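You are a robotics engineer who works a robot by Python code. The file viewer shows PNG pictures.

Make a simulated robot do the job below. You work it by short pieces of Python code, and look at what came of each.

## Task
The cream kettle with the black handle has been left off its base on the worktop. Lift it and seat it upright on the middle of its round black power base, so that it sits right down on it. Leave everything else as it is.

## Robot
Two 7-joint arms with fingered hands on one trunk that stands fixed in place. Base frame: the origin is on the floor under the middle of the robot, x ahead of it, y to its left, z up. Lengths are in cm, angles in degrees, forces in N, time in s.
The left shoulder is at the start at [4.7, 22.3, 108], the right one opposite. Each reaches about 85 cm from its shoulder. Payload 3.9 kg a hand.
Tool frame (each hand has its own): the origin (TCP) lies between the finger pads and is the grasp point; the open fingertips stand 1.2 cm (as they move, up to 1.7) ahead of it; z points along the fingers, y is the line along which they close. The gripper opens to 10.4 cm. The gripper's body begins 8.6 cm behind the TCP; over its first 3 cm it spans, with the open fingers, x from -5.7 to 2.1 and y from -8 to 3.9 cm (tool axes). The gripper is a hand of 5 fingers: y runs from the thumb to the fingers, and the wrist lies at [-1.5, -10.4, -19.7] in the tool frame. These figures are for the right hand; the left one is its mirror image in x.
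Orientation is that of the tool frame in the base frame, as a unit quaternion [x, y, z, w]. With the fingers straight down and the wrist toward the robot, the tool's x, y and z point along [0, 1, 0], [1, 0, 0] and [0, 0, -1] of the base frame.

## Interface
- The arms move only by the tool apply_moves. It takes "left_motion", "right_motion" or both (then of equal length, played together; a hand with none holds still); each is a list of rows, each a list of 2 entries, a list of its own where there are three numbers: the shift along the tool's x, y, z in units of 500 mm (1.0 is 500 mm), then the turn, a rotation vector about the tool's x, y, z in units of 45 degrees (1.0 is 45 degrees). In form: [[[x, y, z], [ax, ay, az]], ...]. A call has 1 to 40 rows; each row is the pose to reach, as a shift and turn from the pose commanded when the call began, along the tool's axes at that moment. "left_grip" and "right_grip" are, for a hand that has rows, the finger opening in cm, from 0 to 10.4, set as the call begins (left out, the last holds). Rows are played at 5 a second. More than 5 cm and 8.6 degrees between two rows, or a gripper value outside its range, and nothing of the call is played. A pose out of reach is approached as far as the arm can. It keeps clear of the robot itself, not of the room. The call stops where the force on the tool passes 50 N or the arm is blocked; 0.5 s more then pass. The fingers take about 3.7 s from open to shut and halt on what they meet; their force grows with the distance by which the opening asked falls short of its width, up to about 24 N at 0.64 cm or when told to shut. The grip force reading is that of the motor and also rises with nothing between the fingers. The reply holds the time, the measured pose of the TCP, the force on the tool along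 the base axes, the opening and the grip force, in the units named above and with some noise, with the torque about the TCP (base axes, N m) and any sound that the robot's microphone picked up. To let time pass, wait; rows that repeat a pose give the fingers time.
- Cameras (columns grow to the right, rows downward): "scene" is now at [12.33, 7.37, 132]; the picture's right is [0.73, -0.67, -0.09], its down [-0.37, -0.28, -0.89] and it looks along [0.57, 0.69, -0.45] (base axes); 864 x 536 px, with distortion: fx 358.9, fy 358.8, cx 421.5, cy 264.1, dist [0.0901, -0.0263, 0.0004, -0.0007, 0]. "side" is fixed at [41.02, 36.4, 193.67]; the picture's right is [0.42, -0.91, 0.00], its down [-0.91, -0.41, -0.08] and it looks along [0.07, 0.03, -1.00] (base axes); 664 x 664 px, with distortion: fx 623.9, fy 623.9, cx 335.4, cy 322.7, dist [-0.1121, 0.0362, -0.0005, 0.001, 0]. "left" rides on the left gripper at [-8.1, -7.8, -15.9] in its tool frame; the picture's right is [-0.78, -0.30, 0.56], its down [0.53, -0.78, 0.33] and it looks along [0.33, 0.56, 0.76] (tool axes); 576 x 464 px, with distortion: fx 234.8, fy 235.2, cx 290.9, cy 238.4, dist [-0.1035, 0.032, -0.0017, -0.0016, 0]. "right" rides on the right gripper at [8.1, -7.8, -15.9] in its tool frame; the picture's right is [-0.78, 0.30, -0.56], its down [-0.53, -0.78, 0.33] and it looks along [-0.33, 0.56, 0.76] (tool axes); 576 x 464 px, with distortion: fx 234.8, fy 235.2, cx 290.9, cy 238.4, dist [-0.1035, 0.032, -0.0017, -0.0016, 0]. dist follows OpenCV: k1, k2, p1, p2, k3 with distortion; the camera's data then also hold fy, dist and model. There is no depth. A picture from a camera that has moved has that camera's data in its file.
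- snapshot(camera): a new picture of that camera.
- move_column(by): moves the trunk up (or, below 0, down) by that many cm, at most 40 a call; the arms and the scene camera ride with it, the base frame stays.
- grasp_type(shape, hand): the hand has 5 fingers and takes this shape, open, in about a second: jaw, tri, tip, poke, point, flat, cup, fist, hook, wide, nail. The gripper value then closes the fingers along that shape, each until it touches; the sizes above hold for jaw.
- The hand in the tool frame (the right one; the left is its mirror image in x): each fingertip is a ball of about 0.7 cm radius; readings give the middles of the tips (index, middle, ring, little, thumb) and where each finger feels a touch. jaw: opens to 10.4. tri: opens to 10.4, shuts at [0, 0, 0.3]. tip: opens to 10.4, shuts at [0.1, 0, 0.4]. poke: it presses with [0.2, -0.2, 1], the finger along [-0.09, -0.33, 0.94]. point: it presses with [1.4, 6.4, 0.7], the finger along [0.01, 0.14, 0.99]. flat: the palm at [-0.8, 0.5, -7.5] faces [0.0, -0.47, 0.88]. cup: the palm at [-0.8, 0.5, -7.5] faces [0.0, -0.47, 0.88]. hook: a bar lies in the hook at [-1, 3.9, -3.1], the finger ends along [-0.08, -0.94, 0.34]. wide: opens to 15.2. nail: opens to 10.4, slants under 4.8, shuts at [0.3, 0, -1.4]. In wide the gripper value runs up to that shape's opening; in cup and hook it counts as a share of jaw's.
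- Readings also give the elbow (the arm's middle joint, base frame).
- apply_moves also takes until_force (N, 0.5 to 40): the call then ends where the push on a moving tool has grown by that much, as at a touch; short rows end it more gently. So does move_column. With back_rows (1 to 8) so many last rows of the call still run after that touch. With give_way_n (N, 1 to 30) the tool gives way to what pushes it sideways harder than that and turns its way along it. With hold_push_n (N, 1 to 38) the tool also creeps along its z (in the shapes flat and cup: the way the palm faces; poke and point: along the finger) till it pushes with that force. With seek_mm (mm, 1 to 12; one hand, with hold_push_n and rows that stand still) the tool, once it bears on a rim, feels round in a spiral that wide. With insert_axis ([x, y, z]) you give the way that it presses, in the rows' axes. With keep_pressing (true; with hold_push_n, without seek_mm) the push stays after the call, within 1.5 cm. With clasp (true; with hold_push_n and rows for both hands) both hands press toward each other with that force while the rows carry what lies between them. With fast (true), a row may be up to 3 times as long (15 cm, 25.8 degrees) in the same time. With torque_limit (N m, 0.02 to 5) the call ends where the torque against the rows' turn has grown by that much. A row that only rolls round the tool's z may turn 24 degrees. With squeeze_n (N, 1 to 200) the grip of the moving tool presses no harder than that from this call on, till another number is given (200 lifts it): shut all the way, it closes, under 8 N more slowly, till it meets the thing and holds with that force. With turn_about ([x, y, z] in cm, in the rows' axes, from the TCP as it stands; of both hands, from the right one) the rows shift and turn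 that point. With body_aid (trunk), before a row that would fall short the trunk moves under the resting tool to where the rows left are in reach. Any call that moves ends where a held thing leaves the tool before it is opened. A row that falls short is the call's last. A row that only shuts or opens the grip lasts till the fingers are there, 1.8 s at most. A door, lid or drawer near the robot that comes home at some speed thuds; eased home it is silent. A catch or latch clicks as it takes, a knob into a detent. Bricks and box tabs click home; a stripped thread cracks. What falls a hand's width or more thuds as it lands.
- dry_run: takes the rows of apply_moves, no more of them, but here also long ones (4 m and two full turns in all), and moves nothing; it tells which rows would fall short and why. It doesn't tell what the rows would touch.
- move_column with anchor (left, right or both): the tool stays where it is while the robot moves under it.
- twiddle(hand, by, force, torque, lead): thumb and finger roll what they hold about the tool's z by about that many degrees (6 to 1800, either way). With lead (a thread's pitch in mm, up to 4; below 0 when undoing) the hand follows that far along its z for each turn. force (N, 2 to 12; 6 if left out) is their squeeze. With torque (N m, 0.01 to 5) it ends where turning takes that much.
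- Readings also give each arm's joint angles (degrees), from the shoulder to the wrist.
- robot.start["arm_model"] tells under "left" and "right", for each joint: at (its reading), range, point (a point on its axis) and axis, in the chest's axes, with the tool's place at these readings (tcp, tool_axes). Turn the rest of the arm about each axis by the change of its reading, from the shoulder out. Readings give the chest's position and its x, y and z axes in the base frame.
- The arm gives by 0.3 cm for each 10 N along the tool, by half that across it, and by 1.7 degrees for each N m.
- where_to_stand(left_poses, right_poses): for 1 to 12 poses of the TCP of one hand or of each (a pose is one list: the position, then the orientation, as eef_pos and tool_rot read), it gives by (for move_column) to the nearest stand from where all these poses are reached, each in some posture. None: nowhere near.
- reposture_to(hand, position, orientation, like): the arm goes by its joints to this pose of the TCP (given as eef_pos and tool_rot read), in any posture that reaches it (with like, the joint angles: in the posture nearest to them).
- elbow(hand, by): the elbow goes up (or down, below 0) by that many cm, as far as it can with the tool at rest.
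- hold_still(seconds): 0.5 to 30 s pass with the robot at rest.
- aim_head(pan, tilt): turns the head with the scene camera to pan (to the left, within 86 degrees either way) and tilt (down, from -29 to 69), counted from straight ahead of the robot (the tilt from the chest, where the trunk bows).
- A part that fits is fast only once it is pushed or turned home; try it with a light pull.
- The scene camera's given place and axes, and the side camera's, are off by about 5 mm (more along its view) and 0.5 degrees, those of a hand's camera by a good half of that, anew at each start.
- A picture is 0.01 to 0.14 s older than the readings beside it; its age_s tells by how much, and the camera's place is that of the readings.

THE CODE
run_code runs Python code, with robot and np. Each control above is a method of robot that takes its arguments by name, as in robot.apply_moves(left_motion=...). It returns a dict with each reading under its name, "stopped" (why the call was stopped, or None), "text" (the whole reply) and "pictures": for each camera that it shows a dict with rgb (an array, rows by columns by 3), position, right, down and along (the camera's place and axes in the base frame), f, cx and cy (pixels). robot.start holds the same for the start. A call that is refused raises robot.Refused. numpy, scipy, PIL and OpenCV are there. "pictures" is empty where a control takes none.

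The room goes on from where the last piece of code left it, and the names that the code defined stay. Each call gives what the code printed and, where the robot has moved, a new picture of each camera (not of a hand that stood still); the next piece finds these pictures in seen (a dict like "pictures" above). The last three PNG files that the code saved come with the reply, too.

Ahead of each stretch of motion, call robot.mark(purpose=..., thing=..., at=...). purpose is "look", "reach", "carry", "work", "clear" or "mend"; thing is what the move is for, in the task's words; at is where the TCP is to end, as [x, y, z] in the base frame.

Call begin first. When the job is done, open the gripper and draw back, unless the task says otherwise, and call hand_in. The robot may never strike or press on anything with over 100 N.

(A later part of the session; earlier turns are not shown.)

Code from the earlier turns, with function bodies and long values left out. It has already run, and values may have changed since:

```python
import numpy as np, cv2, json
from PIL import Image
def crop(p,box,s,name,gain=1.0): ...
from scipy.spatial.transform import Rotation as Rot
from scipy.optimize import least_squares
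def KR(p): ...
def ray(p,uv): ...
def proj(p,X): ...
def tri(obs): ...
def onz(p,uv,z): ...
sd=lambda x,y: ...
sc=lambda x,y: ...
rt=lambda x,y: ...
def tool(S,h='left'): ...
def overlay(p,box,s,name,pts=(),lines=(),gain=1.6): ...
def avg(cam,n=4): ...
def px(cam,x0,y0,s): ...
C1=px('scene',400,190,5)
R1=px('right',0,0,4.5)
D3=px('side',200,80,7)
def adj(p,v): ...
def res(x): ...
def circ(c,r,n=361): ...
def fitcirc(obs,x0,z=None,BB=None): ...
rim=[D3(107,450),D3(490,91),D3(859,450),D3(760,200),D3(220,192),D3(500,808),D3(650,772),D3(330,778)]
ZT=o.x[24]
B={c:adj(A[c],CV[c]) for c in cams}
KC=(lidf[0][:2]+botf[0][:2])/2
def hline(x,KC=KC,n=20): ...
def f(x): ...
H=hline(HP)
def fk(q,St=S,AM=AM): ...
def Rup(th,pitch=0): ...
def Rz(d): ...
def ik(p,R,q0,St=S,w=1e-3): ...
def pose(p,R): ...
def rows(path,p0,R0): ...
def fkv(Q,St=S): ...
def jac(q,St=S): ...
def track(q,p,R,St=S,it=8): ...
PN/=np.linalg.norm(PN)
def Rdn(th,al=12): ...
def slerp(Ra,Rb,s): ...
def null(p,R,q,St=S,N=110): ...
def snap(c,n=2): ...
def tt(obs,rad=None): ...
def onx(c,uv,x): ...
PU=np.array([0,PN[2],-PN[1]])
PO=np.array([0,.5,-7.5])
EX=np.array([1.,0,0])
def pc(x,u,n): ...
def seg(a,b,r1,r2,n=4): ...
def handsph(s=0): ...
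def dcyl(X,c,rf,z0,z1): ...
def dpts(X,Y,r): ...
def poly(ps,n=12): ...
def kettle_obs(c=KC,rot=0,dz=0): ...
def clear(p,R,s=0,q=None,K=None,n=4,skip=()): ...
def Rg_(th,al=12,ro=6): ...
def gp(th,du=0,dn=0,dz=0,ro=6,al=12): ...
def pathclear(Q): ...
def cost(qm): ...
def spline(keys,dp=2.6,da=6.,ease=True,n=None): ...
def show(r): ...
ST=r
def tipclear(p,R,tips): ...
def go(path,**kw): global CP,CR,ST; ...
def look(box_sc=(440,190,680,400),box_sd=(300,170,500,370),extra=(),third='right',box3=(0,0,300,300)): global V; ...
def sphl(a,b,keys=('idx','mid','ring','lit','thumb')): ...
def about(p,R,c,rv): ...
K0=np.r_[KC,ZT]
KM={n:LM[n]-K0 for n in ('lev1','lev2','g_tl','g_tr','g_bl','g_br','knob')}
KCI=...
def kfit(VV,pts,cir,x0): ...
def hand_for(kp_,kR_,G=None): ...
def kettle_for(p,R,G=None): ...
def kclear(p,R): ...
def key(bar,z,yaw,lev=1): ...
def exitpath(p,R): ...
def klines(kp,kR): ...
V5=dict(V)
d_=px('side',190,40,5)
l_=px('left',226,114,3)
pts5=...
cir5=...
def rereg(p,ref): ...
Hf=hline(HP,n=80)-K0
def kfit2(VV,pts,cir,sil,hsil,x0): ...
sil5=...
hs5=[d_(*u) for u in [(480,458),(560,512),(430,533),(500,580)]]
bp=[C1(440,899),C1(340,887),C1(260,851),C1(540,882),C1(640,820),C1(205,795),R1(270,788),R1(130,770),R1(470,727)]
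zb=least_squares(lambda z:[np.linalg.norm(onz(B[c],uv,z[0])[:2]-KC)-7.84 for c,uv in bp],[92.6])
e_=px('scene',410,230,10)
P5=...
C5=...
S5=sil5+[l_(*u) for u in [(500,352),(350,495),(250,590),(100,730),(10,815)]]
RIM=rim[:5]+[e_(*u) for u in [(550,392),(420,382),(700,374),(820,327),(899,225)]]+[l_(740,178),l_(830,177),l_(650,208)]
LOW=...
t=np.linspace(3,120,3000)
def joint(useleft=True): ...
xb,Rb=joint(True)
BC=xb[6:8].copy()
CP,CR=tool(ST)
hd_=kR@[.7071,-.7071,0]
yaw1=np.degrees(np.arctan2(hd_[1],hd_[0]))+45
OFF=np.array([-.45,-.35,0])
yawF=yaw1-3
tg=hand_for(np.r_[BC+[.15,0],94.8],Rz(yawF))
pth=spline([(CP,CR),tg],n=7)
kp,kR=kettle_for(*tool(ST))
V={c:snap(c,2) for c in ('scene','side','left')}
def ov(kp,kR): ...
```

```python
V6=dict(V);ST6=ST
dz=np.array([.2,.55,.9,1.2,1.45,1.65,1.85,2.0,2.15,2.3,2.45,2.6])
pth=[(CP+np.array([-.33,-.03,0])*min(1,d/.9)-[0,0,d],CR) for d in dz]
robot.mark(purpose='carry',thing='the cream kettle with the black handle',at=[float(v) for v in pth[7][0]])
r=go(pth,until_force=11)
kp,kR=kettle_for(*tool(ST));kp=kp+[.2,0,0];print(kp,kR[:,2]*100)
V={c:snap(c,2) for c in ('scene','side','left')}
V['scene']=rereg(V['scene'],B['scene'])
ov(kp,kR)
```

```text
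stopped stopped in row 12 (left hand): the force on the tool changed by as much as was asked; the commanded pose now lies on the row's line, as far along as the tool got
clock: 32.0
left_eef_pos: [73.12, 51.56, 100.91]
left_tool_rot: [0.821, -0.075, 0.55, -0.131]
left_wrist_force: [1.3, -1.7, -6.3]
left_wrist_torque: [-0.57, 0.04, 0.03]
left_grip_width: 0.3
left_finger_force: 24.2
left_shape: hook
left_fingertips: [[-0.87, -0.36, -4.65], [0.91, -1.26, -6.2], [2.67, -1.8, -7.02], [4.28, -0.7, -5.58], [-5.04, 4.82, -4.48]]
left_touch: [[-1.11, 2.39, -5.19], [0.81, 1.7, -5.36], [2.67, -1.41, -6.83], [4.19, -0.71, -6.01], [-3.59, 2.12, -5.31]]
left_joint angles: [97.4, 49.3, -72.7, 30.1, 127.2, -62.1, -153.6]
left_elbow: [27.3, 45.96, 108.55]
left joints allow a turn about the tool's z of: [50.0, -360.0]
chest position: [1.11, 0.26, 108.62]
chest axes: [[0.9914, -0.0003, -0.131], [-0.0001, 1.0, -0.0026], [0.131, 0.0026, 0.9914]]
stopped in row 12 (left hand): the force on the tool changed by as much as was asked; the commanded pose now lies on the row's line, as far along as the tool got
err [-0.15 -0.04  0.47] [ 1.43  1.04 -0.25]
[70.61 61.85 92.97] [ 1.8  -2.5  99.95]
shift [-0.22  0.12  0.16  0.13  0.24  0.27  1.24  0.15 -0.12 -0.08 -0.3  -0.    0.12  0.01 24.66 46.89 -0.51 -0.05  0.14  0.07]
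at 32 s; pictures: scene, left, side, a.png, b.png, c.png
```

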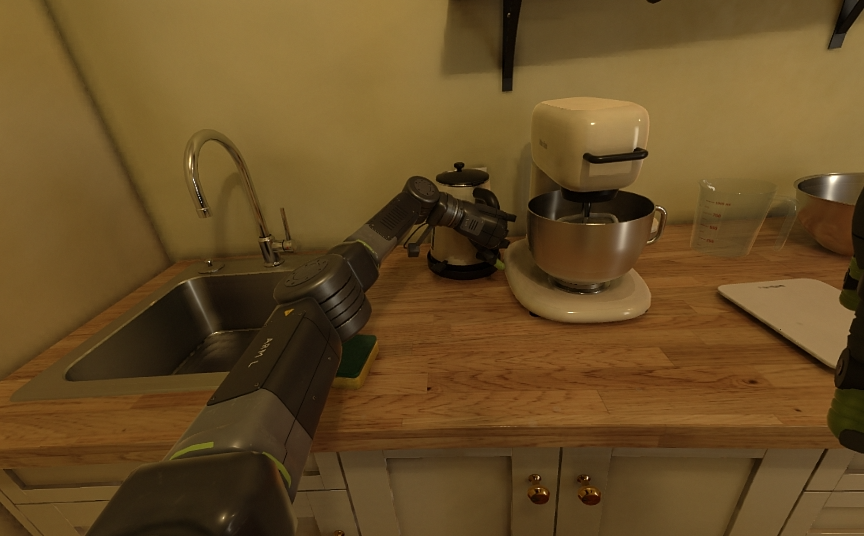

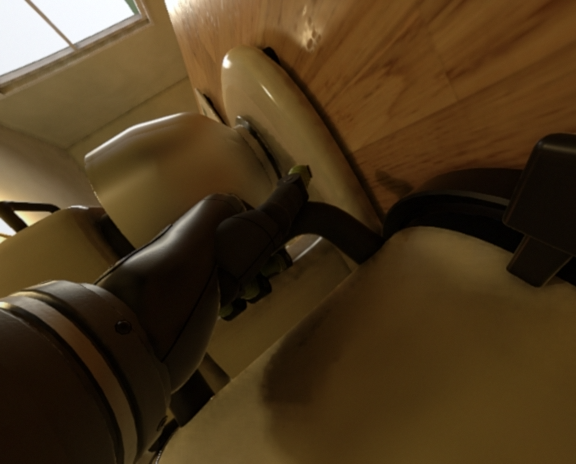

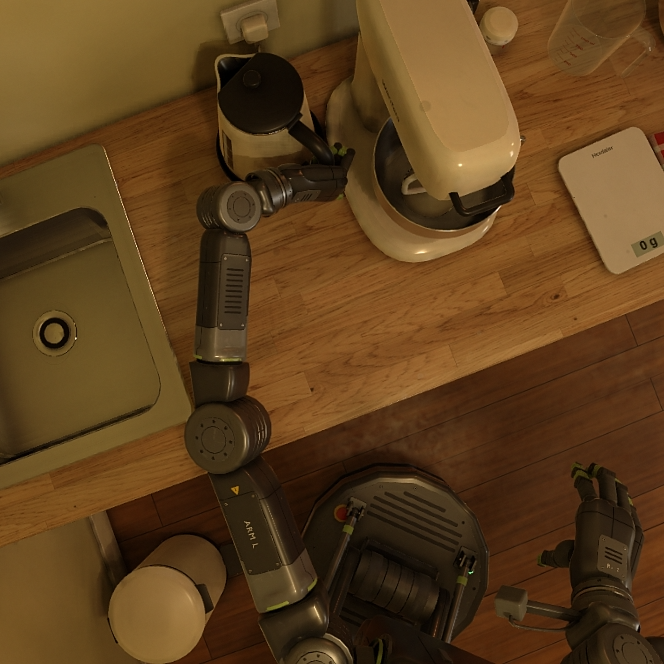

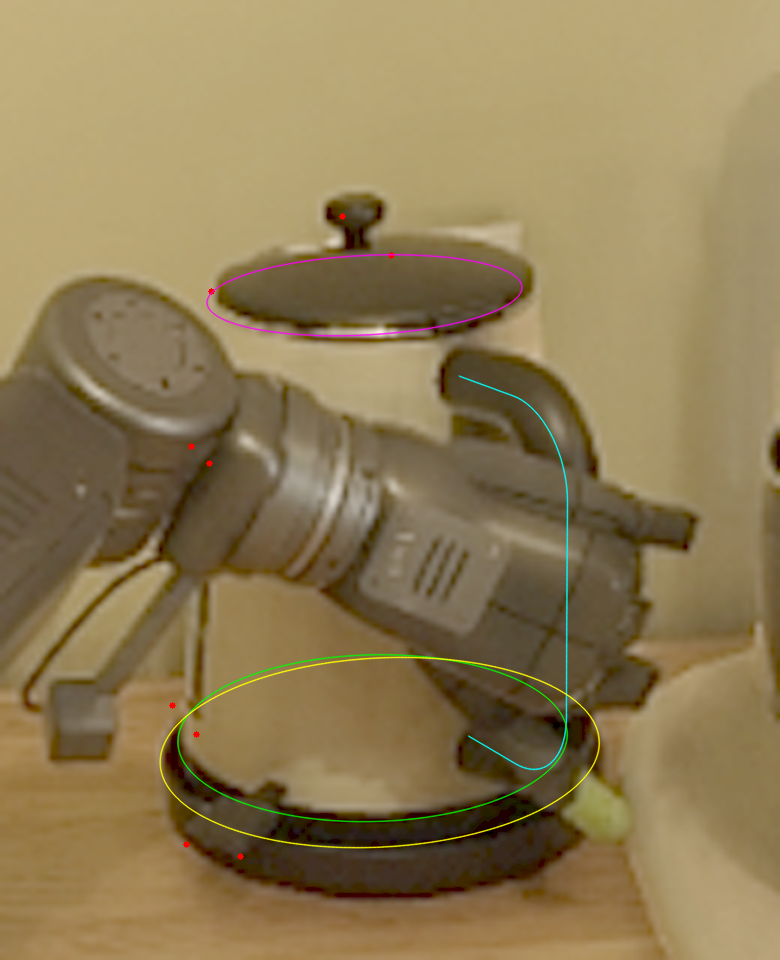

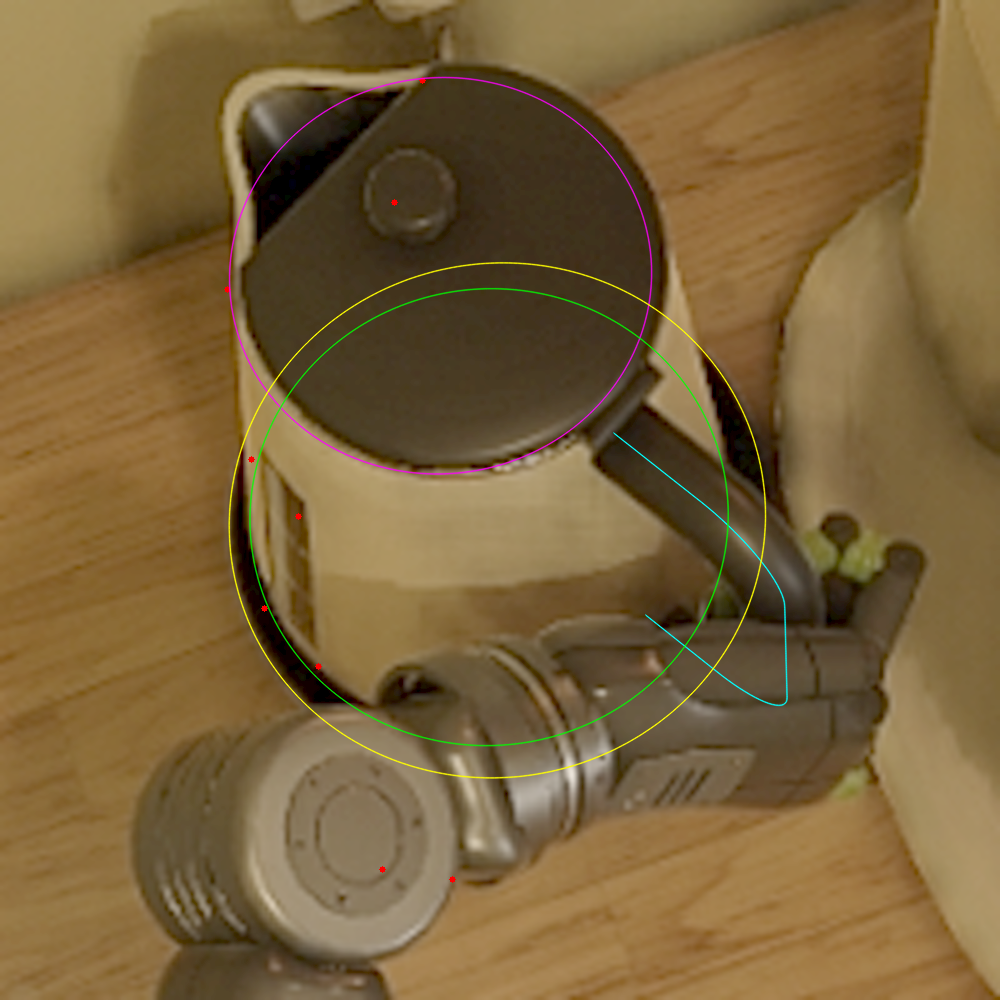

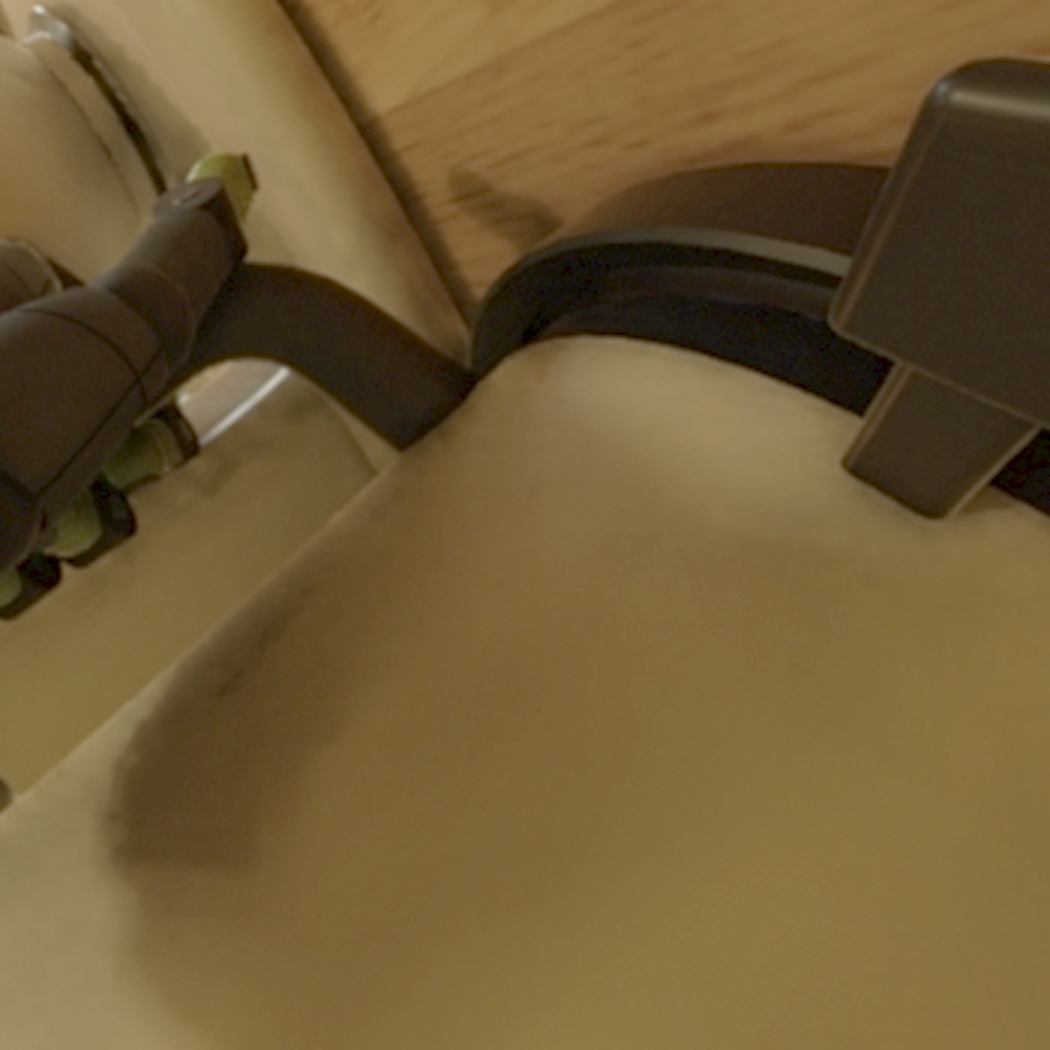

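```python
V7=dict(V);ST7=ST
c_=px('scene',400,130,6);d_=px('side',170,40,5)
V5=V7
P5=[('knob',c_(354,210)),('knob',d_(410,195)),('lev2',l_(941,87)),('g_br',c_(202,719)),('g_tr',d_(305,503))]
C5=[('lid',d_(*u)) for u in [(460,62),(600,122),(666,260),(550,447),(440,470),(310,418),(241,290)]]+[('lid',c_(*u)) for u in [(216,292),(533,278),(350,328),(450,321)]]+[('band',c_(*u)) for u in [(370,813),(450,803),(300,809),(215,777)]]+[('band',l_(*u)) for u in [(580,336),(680,347),(770,375),(850,411),(1030,505)]]+[('bot',l_(*u)) for u in [(660,293),(740,300),(810,318)]]
S5=[d_(*u) for u in [(675,270),(700,360),(724,440),(238,340),(243,430),(250,520),(275,620),(325,680)]]+[c_(*u) for u in [(180,660),(539,330),(543,370)]]+[l_(*u) for u in [(500,360),(350,500),(250,594),(100,735),(10,815)]]
hs5=[d_(*u) for u in [(700,442),(760,492),(640,506),(700,558)]]
RIM=rim[:5]+[d_(230,520),c_(160,762),c_(599,742),c_(380,846),c_(480,832),l_(660,230),l_(760,236),l_(840,255),l_(540,250),l_(482,305)]
LOW=[c_(*u) for u in [(380,896),(270,884),(190,845),(500,878),(560,850)]]+[D3(490,830),D3(350,805),D3(640,795),l_(860,166),l_(760,163),l_(660,179)]
xa,Ra=joint(False);xb,Rb=joint(True)
hd_=Rb@[.7071,-.7071,0];yaw2=np.degrees(np.arctan2(hd_[1],hd_[0]))+45;print(yaw2-45)
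a,b=tool(ST)
tp=a+b@np.array(ST['left_fingertips'][4])
print('thumb seen minus read',tri([(V7[c],uv) for c,uv in [c_(606,817),d_(848,775)]])[0]-tp)
print('bar in palm',((xb[:3]+(H[[25,35,45,60,75,85]]-K0)@Rb.T-a-OFF)@b-PO)@np.c_[EX,PU,PN])
print('touch in palm',(np.array(ST['left_touch'])-PO)@np.c_[EX,PU,PN])
```

```text
kettle [70.81 61.91 93.31] [ 1.65 -4.57 99.88] base [70.85 61.72 93.89  8.86 91.7   8.76] left [0. 0. 0. 0. 0. 0.] rms 0.078 sd [0.09 0.1  0.05 0.39 0.19 0.34 0.09 0.07] to go [ 0.04 -0.19]
kettle [70.97 62.06 93.34] [ 0.93 -5.22 99.86] base [70.8  61.69 93.84  8.89 91.71  8.73] left [-0.25 -0.45  0.02  0.91 -1.11 -0.42] rms 0.08 sd [0.08 0.08 0.05 0.31 0.21 0.33 0.07 0.06] to go [-0.17 -0.37]
-106.09434252416864
thumb seen minus read [-0.31 -0.49  0.13]
bar in palm [[ 6.55 -2.92  1.67]
 [ 5.17 -1.18  0.76]
 [ 3.44 -0.28  0.98]
 [ 0.75  0.95  1.49]
 [-1.94  2.18  2.01]
 [-3.74  2.83  2.54]]
touch in palm [[-1.11  2.76  1.15]
 [ 0.81  2.07  1.32]
 [ 2.67 -1.37  1.49]
 [ 4.19 -0.37  1.88]
 [-3.59  2.46  1.17]]
at 32 s; pictures: none, as the robot has not moved
```

```python
CP,CR=tool(ST)
c=xb[:3]-OFF
pth=[]
for s in (.2,.5,.8,1,1,1):
    a,b=about(CP,CR,c,np.array([-3.2,-.8,0])*s);pth.append((a+s*np.array([-.1,-.25,-.5]),b))
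robot.mark(purpose='carry',thing='the cream kettle with the black handle',at=[float(v) for v in pth[-1][0]])
r=go(pth)
V={c:snap(c,3) for c in ('scene','side','left')}
V['scene']=rereg(V['scene'],B['scene'])
ov(np.r_[BC,92.95],Rz(yaw2))
```

```text
stopped None
clock: 33.3
left_eef_pos: [72.82, 51.73, 101.05]
left_tool_rot: [0.819, -0.063, 0.559, -0.112]
left_wrist_force: [1.6, -1.3, -4.3]
left_mean force: [1.41, -2.12, -3.97]
left_wrist_torque: [0.06, 0.27, 0.03]
left_grip_width: 0.29
left_finger_force: 24.1
left_shape: hook
left_fingertips: [[-0.75, -0.54, -4.81], [0.93, -1.25, -6.32], [2.66, -1.65, -7.08], [4.28, -0.7, -5.58], [-5.26, 4.89, -4.36]]
left_touch: [[-1.11, 2.33, -5.21], [0.83, 1.63, -5.4], [2.65, -1.3, -6.82], [4.19, -0.65, -5.98], [-3.71, 1.87, -5.51]]
left_joint angles: [96.7, 49.1, -70.7, 28.1, 129.1, -63.5, -155.0]
left_elbow: [27.88, 45.72, 108.4]
left joints allow a turn about the tool's z of: [40.0, -360.0]
chest position: [1.08, 0.21, 108.63]
chest axes: [[0.9914, -0.0004, -0.1307], [0.0001, 1.0, -0.0022], [0.1307, 0.0022, 0.9914]]
err [-0.09 -0.02  0.02] [ 0.61 -0.2  -0.21]
shift [-0.17 -0.06  0.06 -0.06  0.21  0.08  0.99  0.03 -0.2  -0.18 -0.33 -0.11 -0.06 -0.09 26.04 45.08 -0.39 -0.05  0.13 -0.  ]
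at 33 s; pictures: scene, side, a.png, b.png, c.png
```

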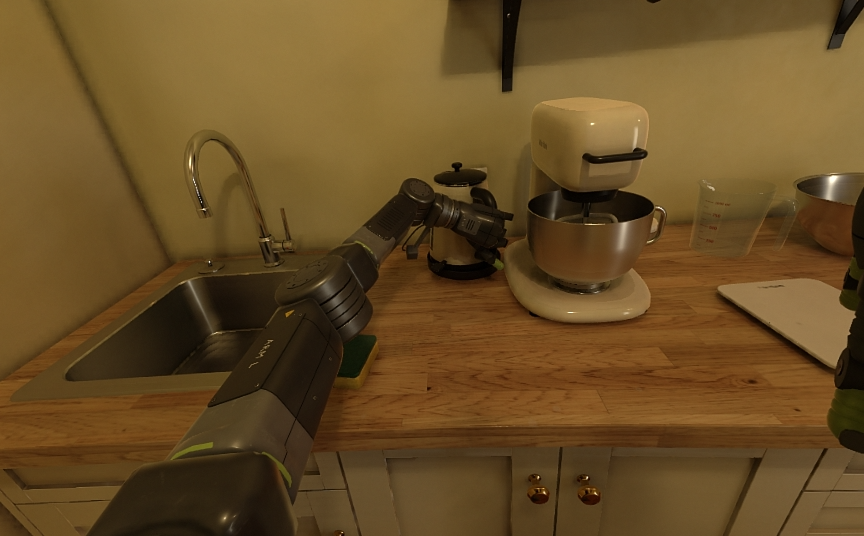

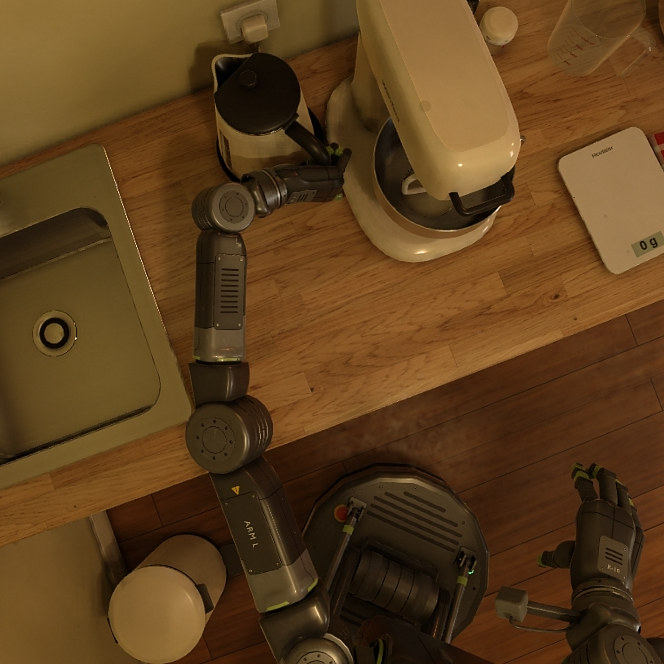

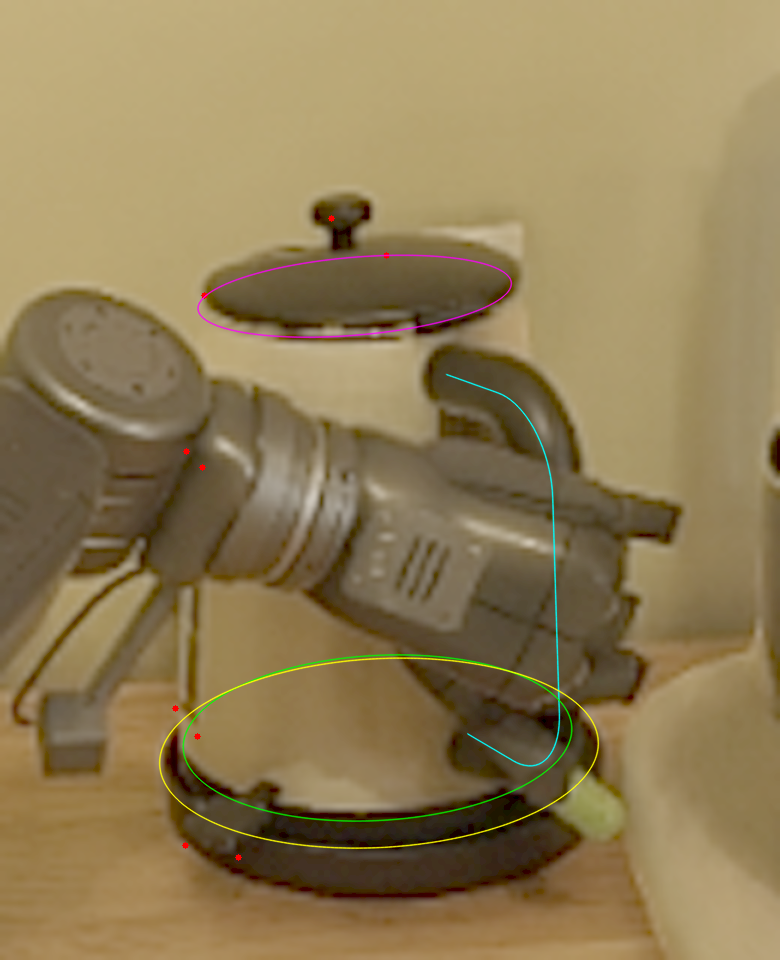

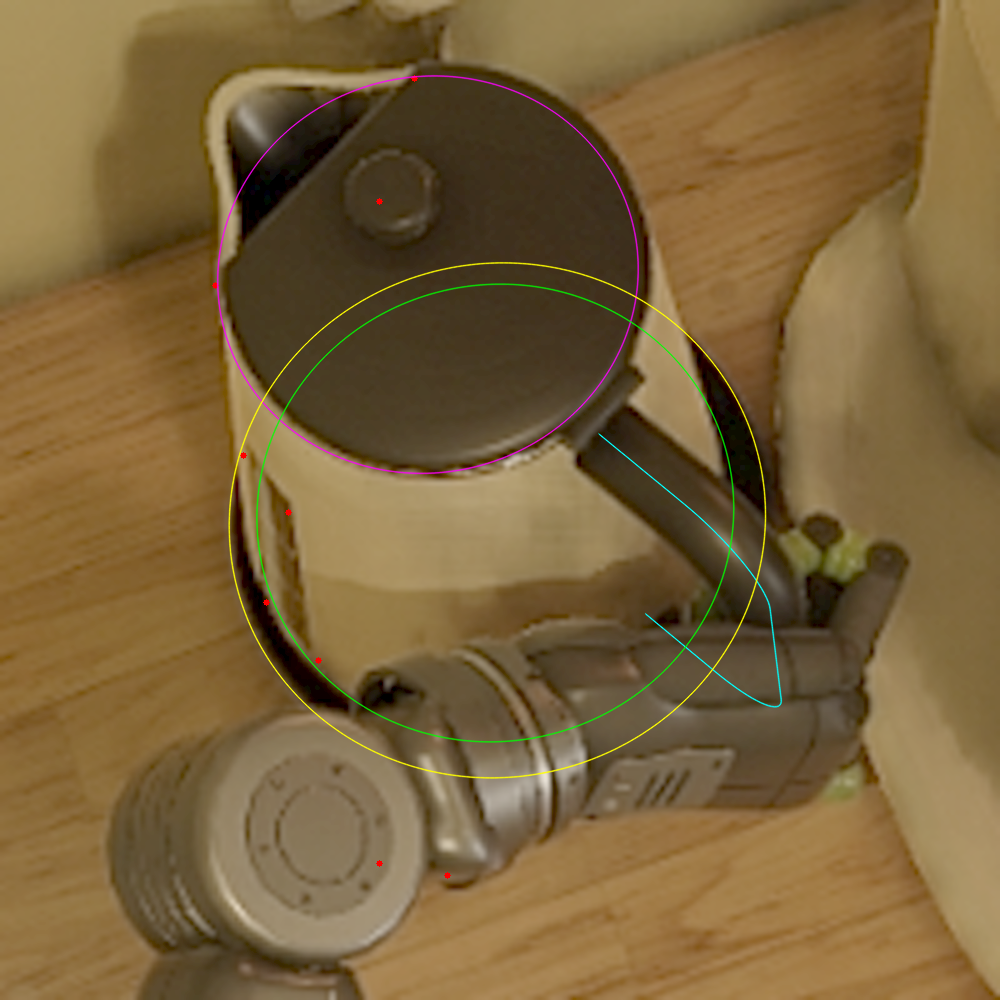

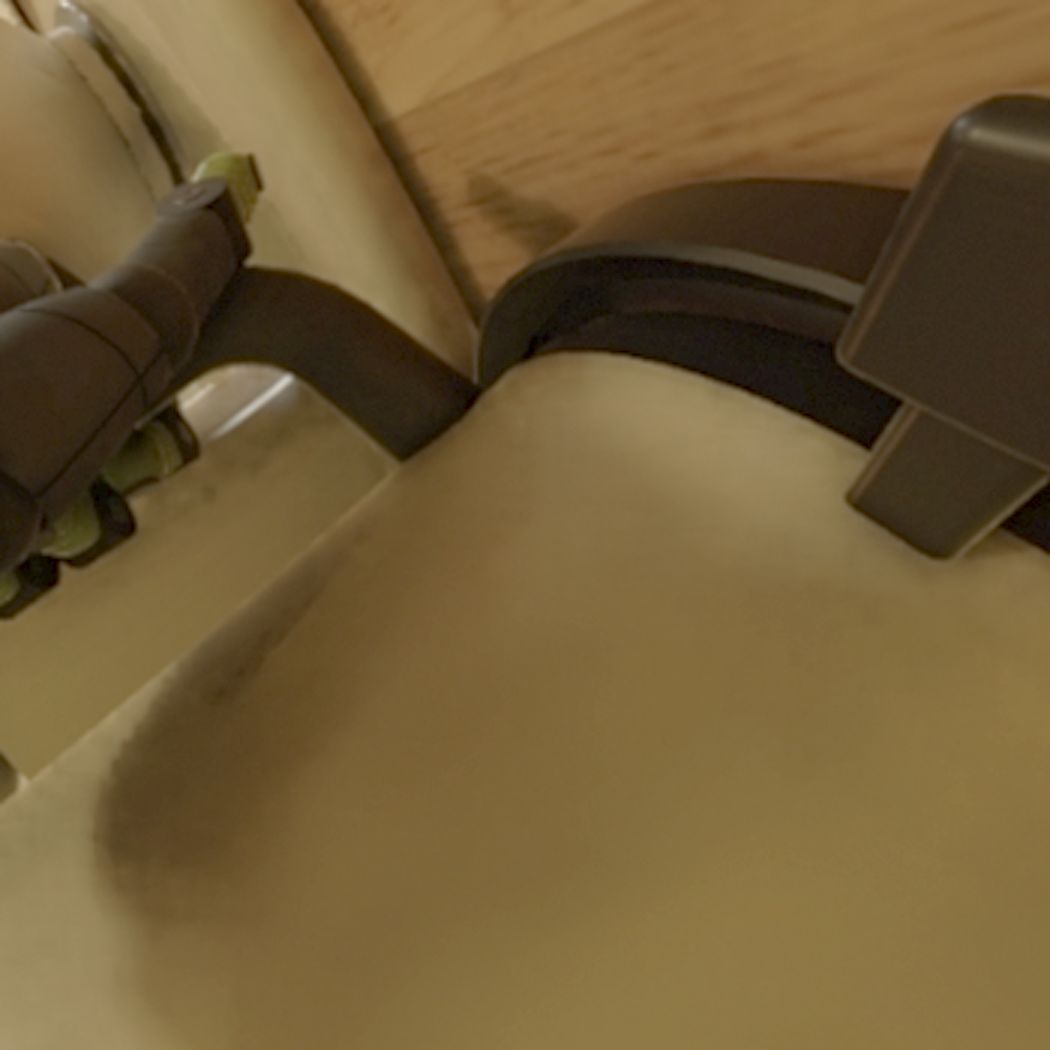

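```python
V8=dict(V);ST8=ST;V5=V8
P5=[('knob',c_(342,211)),('knob',d_(392,197)),('lev2',l_(959,124)),('g_br',c_(197,719)),('g_tr',d_(292,502))]
C5=[('lid',d_(*u)) for u in [(445,62),(580,118),(650,260),(540,445),(425,471),(295,420),(223,290)]]+[('lid',c_(*u)) for u in [(204,292),(520,275),(340,327),(450,316)]]+[('band',c_(*u)) for u in [(360,812),(450,801),(300,809),(210,776)]]+[('band',l_(*u)) for u in [(580,351),(680,366),(770,399),(860,447),(1030,543)]]+[('bot',l_(*u)) for u in [(660,310),(740,319),(820,343)]]
S5=[d_(*u) for u in [(662,270),(695,360),(718,440),(222,340),(232,430),(245,520),(274,620),(325,682)]]+[c_(*u) for u in [(174,660),(526,330),(531,370)]]+[l_(*u) for u in [(500,376),(350,508),(250,599),(100,735),(10,815)]]
hs5=[d_(*u) for u in [(700,456),(760,510),(640,517),(700,572)]]
RIM=rim[:5]+[d_(230,520),c_(160,762),c_(599,742),c_(380,847),c_(480,833),l_(660,242),l_(760,254),l_(850,281),l_(540,262),l_(487,315)]
LOW=[c_(*u) for u in [(380,897),(270,885),(190,846),(500,879),(560,851)]]+[D3(490,830),D3(350,805),D3(640,795),l_(860,183),l_(760,177),l_(660,193)]
xa,Ra=joint(False);xb,Rb=joint(True)
for nm,c,bx,s,g in (('a.png','left',(366,150,576,310),5,7),('b.png','side',(200,90,340,210),7,5),('c.png','scene',(415,235,510,290),10,5)):
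    im=V8[c]['rgb'][bx[1]:bx[3],bx[0]:bx[2]].astype(float)*g
    Image.fromarray(cv2.resize(im.clip(0,255).astype(np.uint8),None,fx=s,fy=s,interpolation=cv2.INTER_CUBIC)).save(nm)
```

```text
kettle [70.85 62.1  93.36] [ 0.39 -3.58 99.93] base [70.87 61.72 93.85  8.86 91.67  8.77] left [0. 0. 0. 0. 0. 0.] rms 0.075 sd [0.08 0.1  0.05 0.37 0.18 0.28 0.09 0.07] to go [ 0.02 -0.38]
kettle [70.93 62.18 93.37] [ 0.06 -3.82 99.93] base [70.83 61.7  93.78  8.89 91.68  8.75] left [-0.2  -0.59 -0.05  1.2  -1.53 -0.23] rms 0.078 sd [0.07 0.07 0.05 0.3  0.19 0.28 0.07 0.06] to go [-0.1  -0.47]
at 33 s; pictures: a.png, b.png, c.png
```

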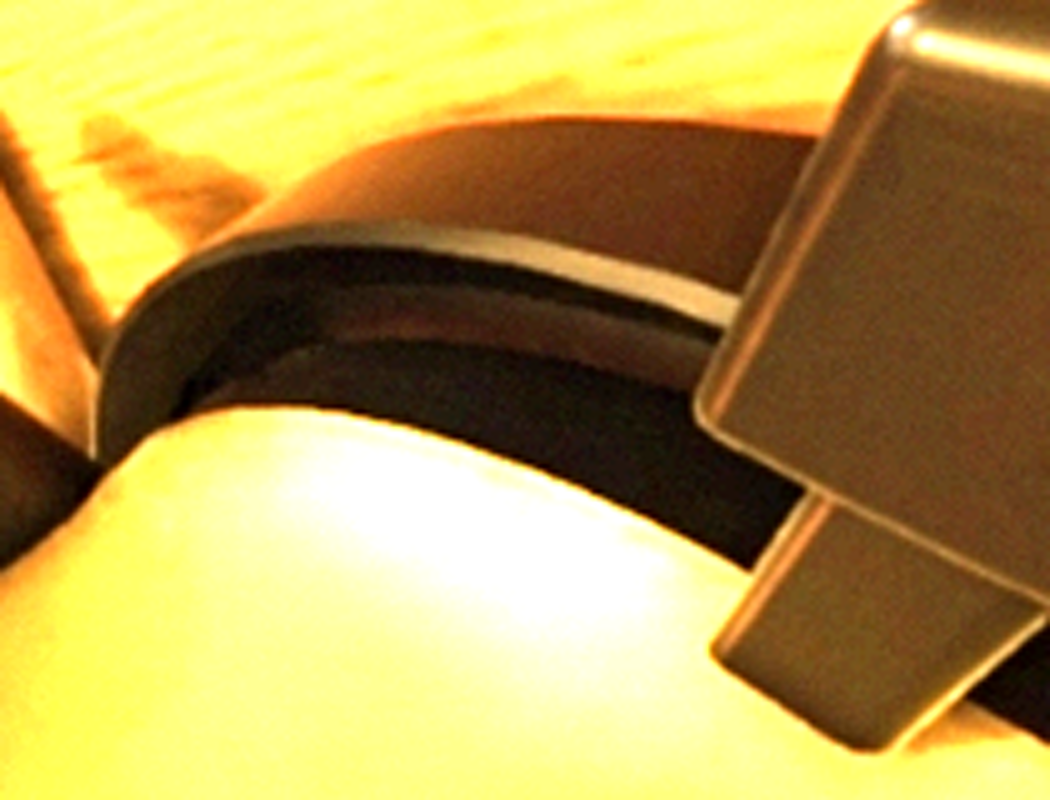

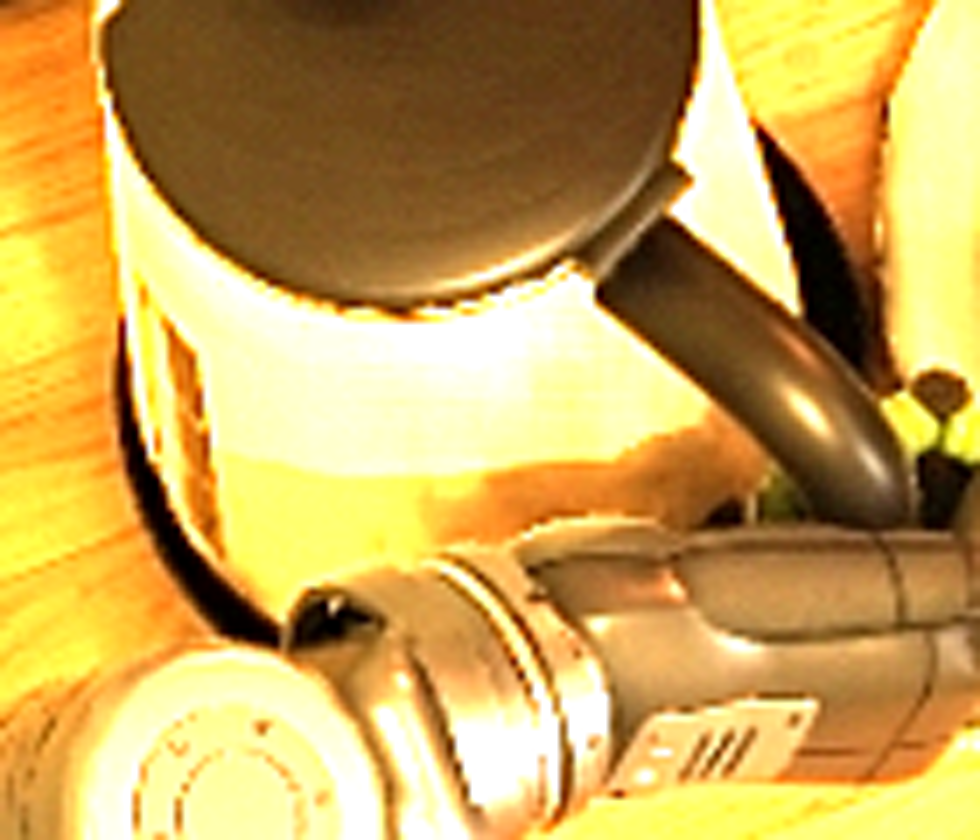

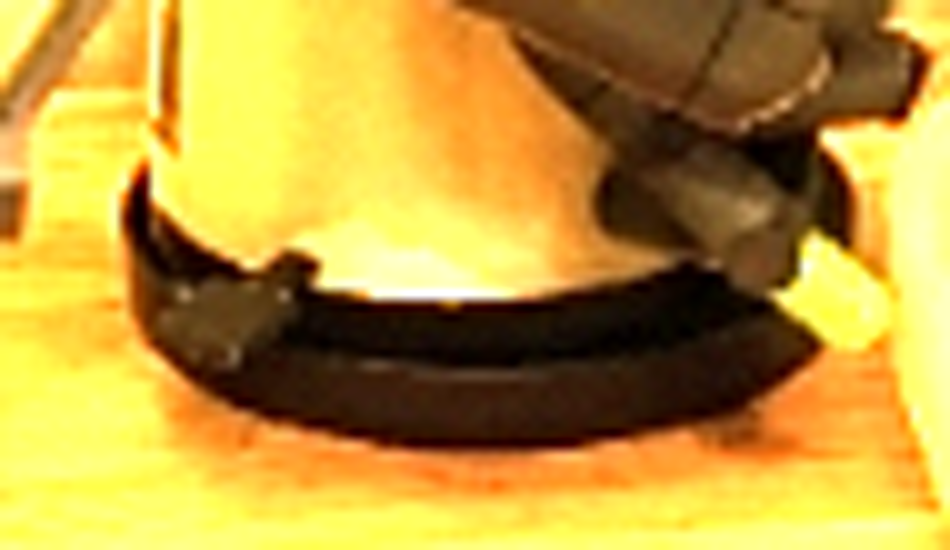

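```python
pth=[(CP+s*np.array([.2,-.6,-.35]),CR) for s in (.25,.6,.9,1,1,1)]
robot.mark(purpose='carry',thing='the cream kettle with the black handle',at=[float(v) for v in pth[-1][0]])
r=go(pth)
V={c:snap(c,3) for c in ('scene','side','left')}
V['scene']=rereg(V['scene'],B['scene'])
ov(np.r_[BC,92.95],Rz(yaw2))
```

```text
stopped None
clock: 34.8
left_eef_pos: [73.07, 51.21, 100.8]
left_tool_rot: [0.819, -0.064, 0.56, -0.11]
left_wrist_force: [1.4, 2.6, -1.3]
left_mean force: [0.44, 1.71, -1.62]
left_wrist_torque: [-0.07, 0.12, -0.22]
left_grip_width: 0.27
left_finger_force: 23.9
left_shape: hook
left_fingertips: [[-0.68, -0.57, -4.88], [0.93, -1.25, -6.32], [2.66, -1.65, -7.08], [4.34, -0.71, -5.63], [-5.2, 4.84, -4.29]]
left_touch: [[-1.08, 2.2, -5.24], [1.0, -0.83, -6.21], [2.75, -1.33, -6.94], [4.18, -0.65, -6.01], [-3.64, 1.77, -5.51]]
left_joint angles: [95.9, 49.3, -70.4, 29.5, 129.1, -62.6, -154.6]
left_elbow: [27.5, 45.77, 108.09]
left joints allow a turn about the tool's z of: [50.0, -360.0]
chest position: [1.03, 0.39, 108.59]
chest axes: [[0.9915, -0.0002, -0.1303], [-0.0002, 1.0, -0.0027], [0.1303, 0.0027, 0.9915]]
err [-0.04  0.06  0.12] [ 0.48 -0.26 -0.45]
shift [-0.09 -0.03  0.13 -0.    0.24  0.15  3.43 -0.15 -0.03 -0.07 -0.26 -0.09  0.01 -0.09 23.58 45.52  0.    0.26  0.16 -0.06]
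at 35 s; pictures: scene, left, side, a.png, b.png, c.png
```

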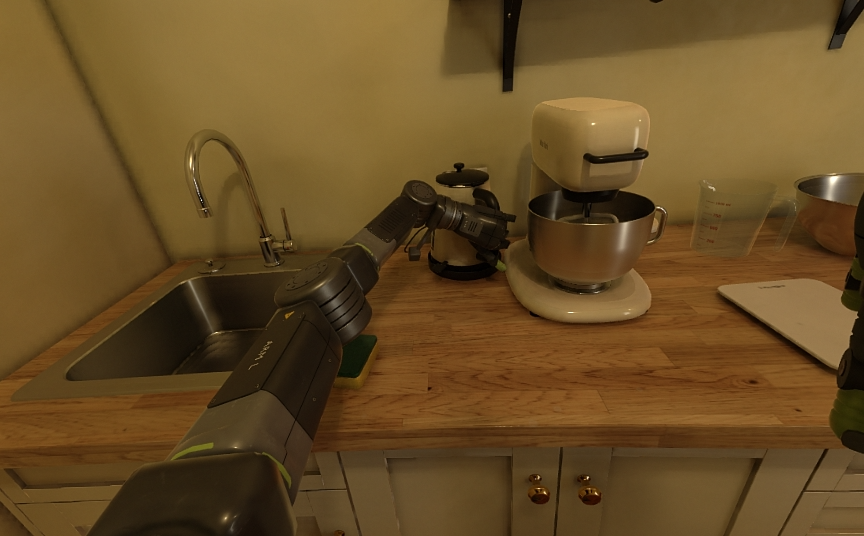

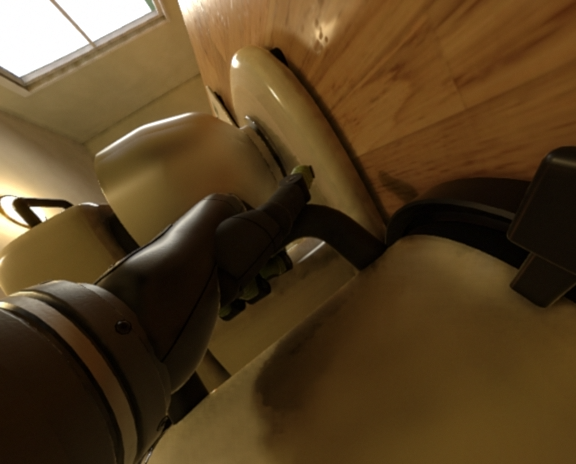

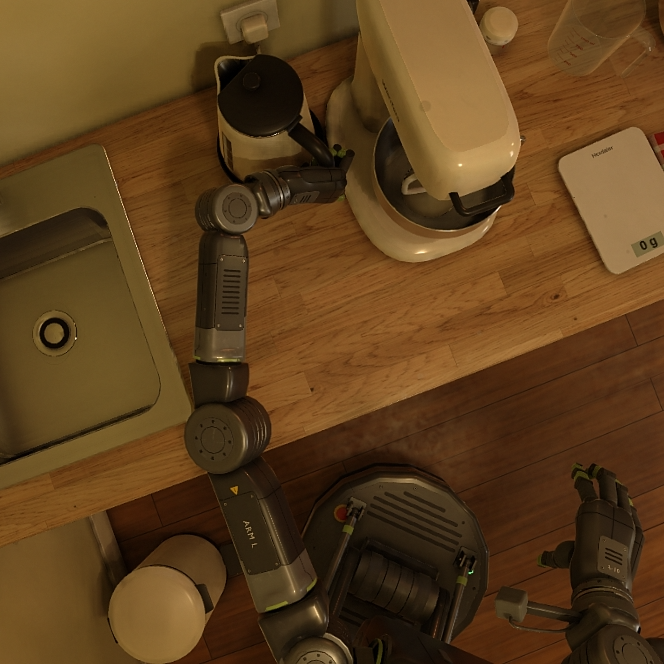

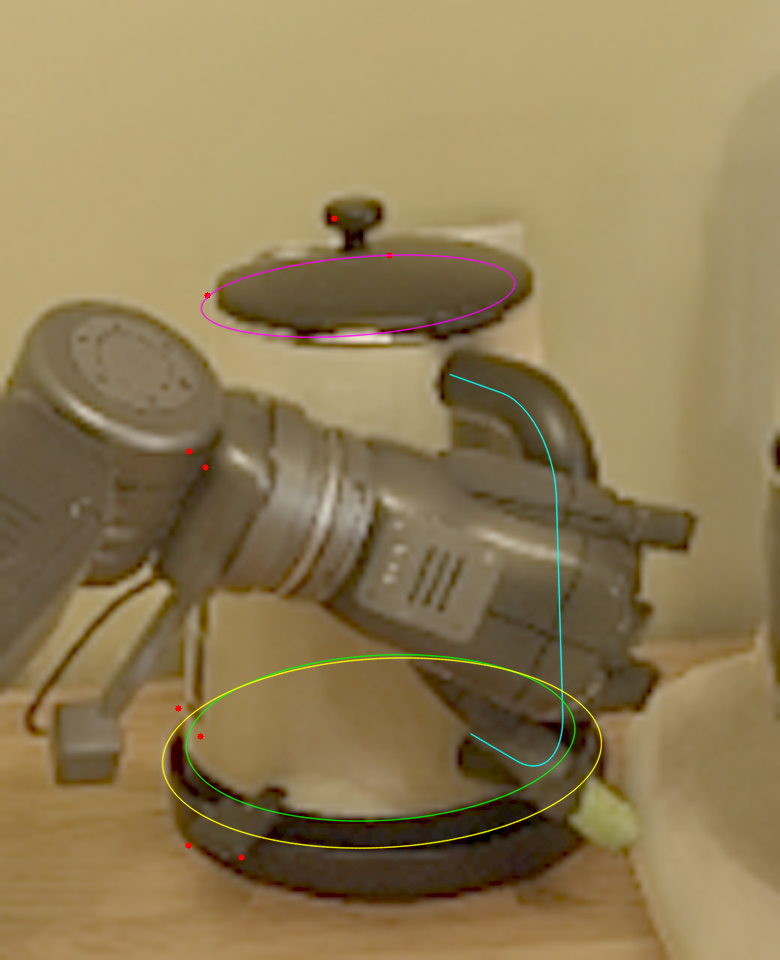

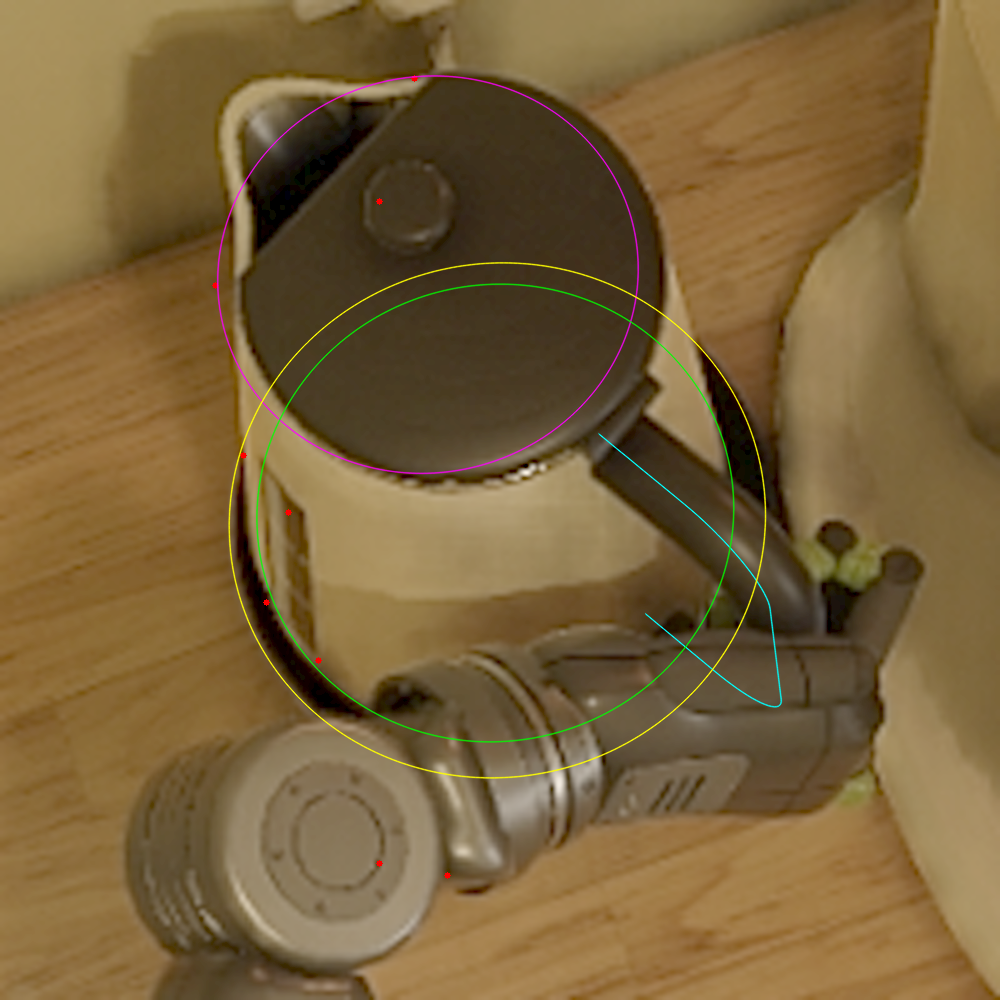

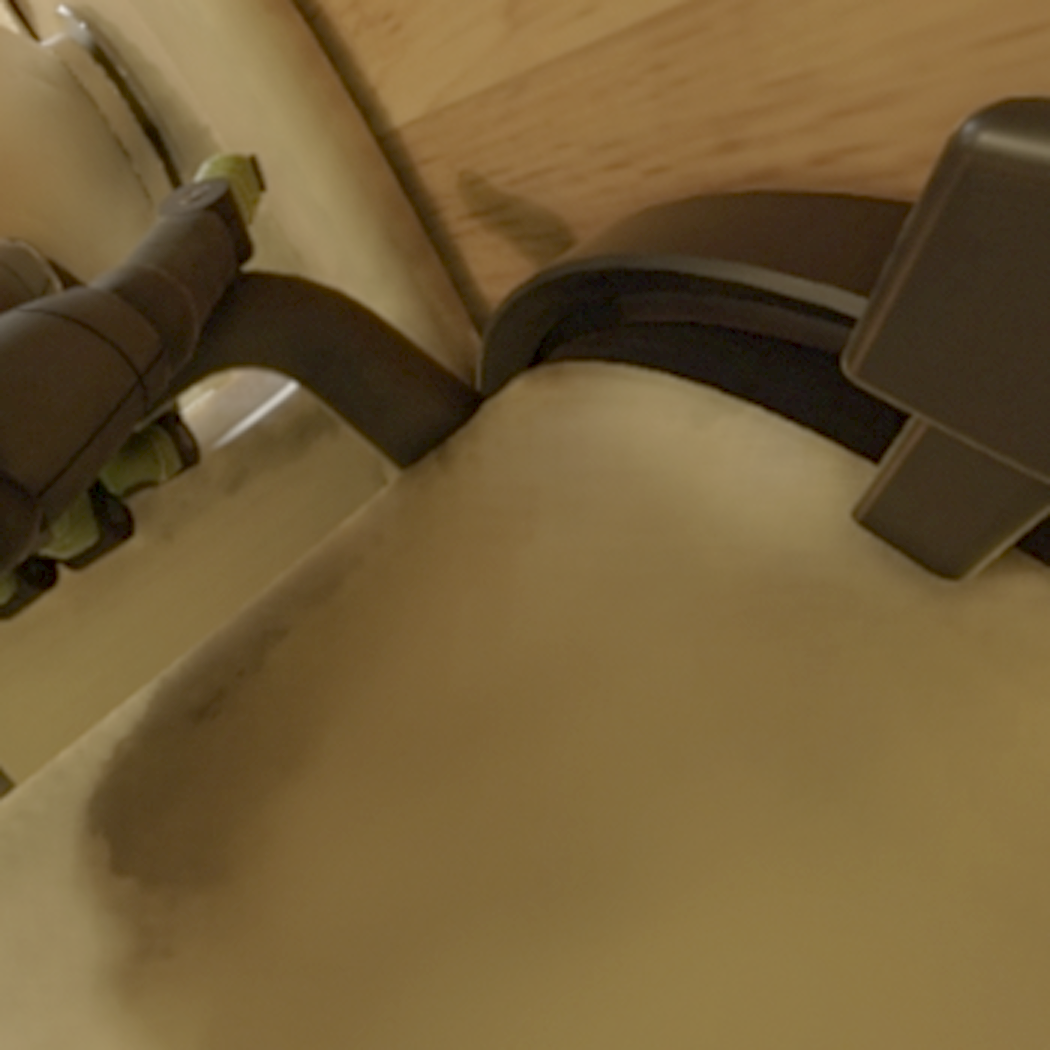

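```python
V9=dict(V);ST9=ST;V5=V9
P5=[('knob',c_(354,214)),('knob',d_(408,206)),('lev2',l_(969,128)),('g_br',c_(203,723)),('g_tr',d_(304,509))]
C5=[('lid',d_(*u)) for u in [(460,70),(600,133),(665,270),(550,459),(440,480),(310,427),(241,295)]]+[('lid',c_(*u)) for u in [(215,293),(533,281),(350,331),(450,325)]]+[('band',c_(*u)) for u in [(370,818),(450,808),(300,814),(215,780)]]+[('band',l_(*u)) for u in [(590,361),(680,375),(770,409),(870,461),(1030,558)]]+[('bot',l_(*u)) for u in [(660,321),(740,329),(820,352)]]
S5=[d_(*u) for u in [(673,270),(700,360),(722,440),(238,340),(243,430),(250,520),(275,620),(325,685)]]+[c_(*u) for u in [(182,660),(539,335),(543,370)]]+[l_(*u) for u in [(500,387),(350,513),(250,597),(100,722),(10,795)]]
hs5=[d_(*u) for u in [(700,452),(760,503),(640,515),(700,568)]]
RIM=rim[:5]+[d_(230,520),c_(163,762),c_(602,742),c_(380,848),c_(480,835),l_(660,254),l_(760,266),l_(850,291),l_(545,273),l_(489,330)]
LOW=[c_(*u) for u in [(385,899),(270,886),(193,847),(500,881),(560,853)]]+[D3(490,830),D3(350,805),D3(640,795),l_(860,196),l_(760,190),l_(660,206)]
xa,Ra=joint(False);xb,Rb=joint(True)
for nm,c,bx,s,g in (('a.png','left',(366,150,576,310),5,7),):
    im=V9[c]['rgb'][bx[1]:bx[3],bx[0]:bx[2]].astype(float)*g
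    Image.fromarray(cv2.resize(im.clip(0,255).astype(np.uint8),None,fx=s,fy=s,interpolation=cv2.INTER_CUBIC)).save(nm)
```

```text
kettle [70.66 61.8  93.28] [ 1.18 -4.51 99.89] base [70.87 61.73 93.81  8.87 91.59  8.74] left [0. 0. 0. 0. 0. 0.] rms 0.077 sd [0.09 0.1  0.05 0.4  0.18 0.32 0.09 0.07] to go [ 0.21 -0.07]
kettle [70.91 62.05 93.31] [ 0.02 -5.64 99.84] base [70.81 61.69 93.74  8.91 91.6   8.72] left [-0.09 -0.4  -0.14  0.59 -1.34 -0.43] rms 0.085 sd [0.09 0.08 0.06 0.34 0.22 0.34 0.08 0.07] to go [-0.1  -0.37]
at 35 s; pictures: a.png
```

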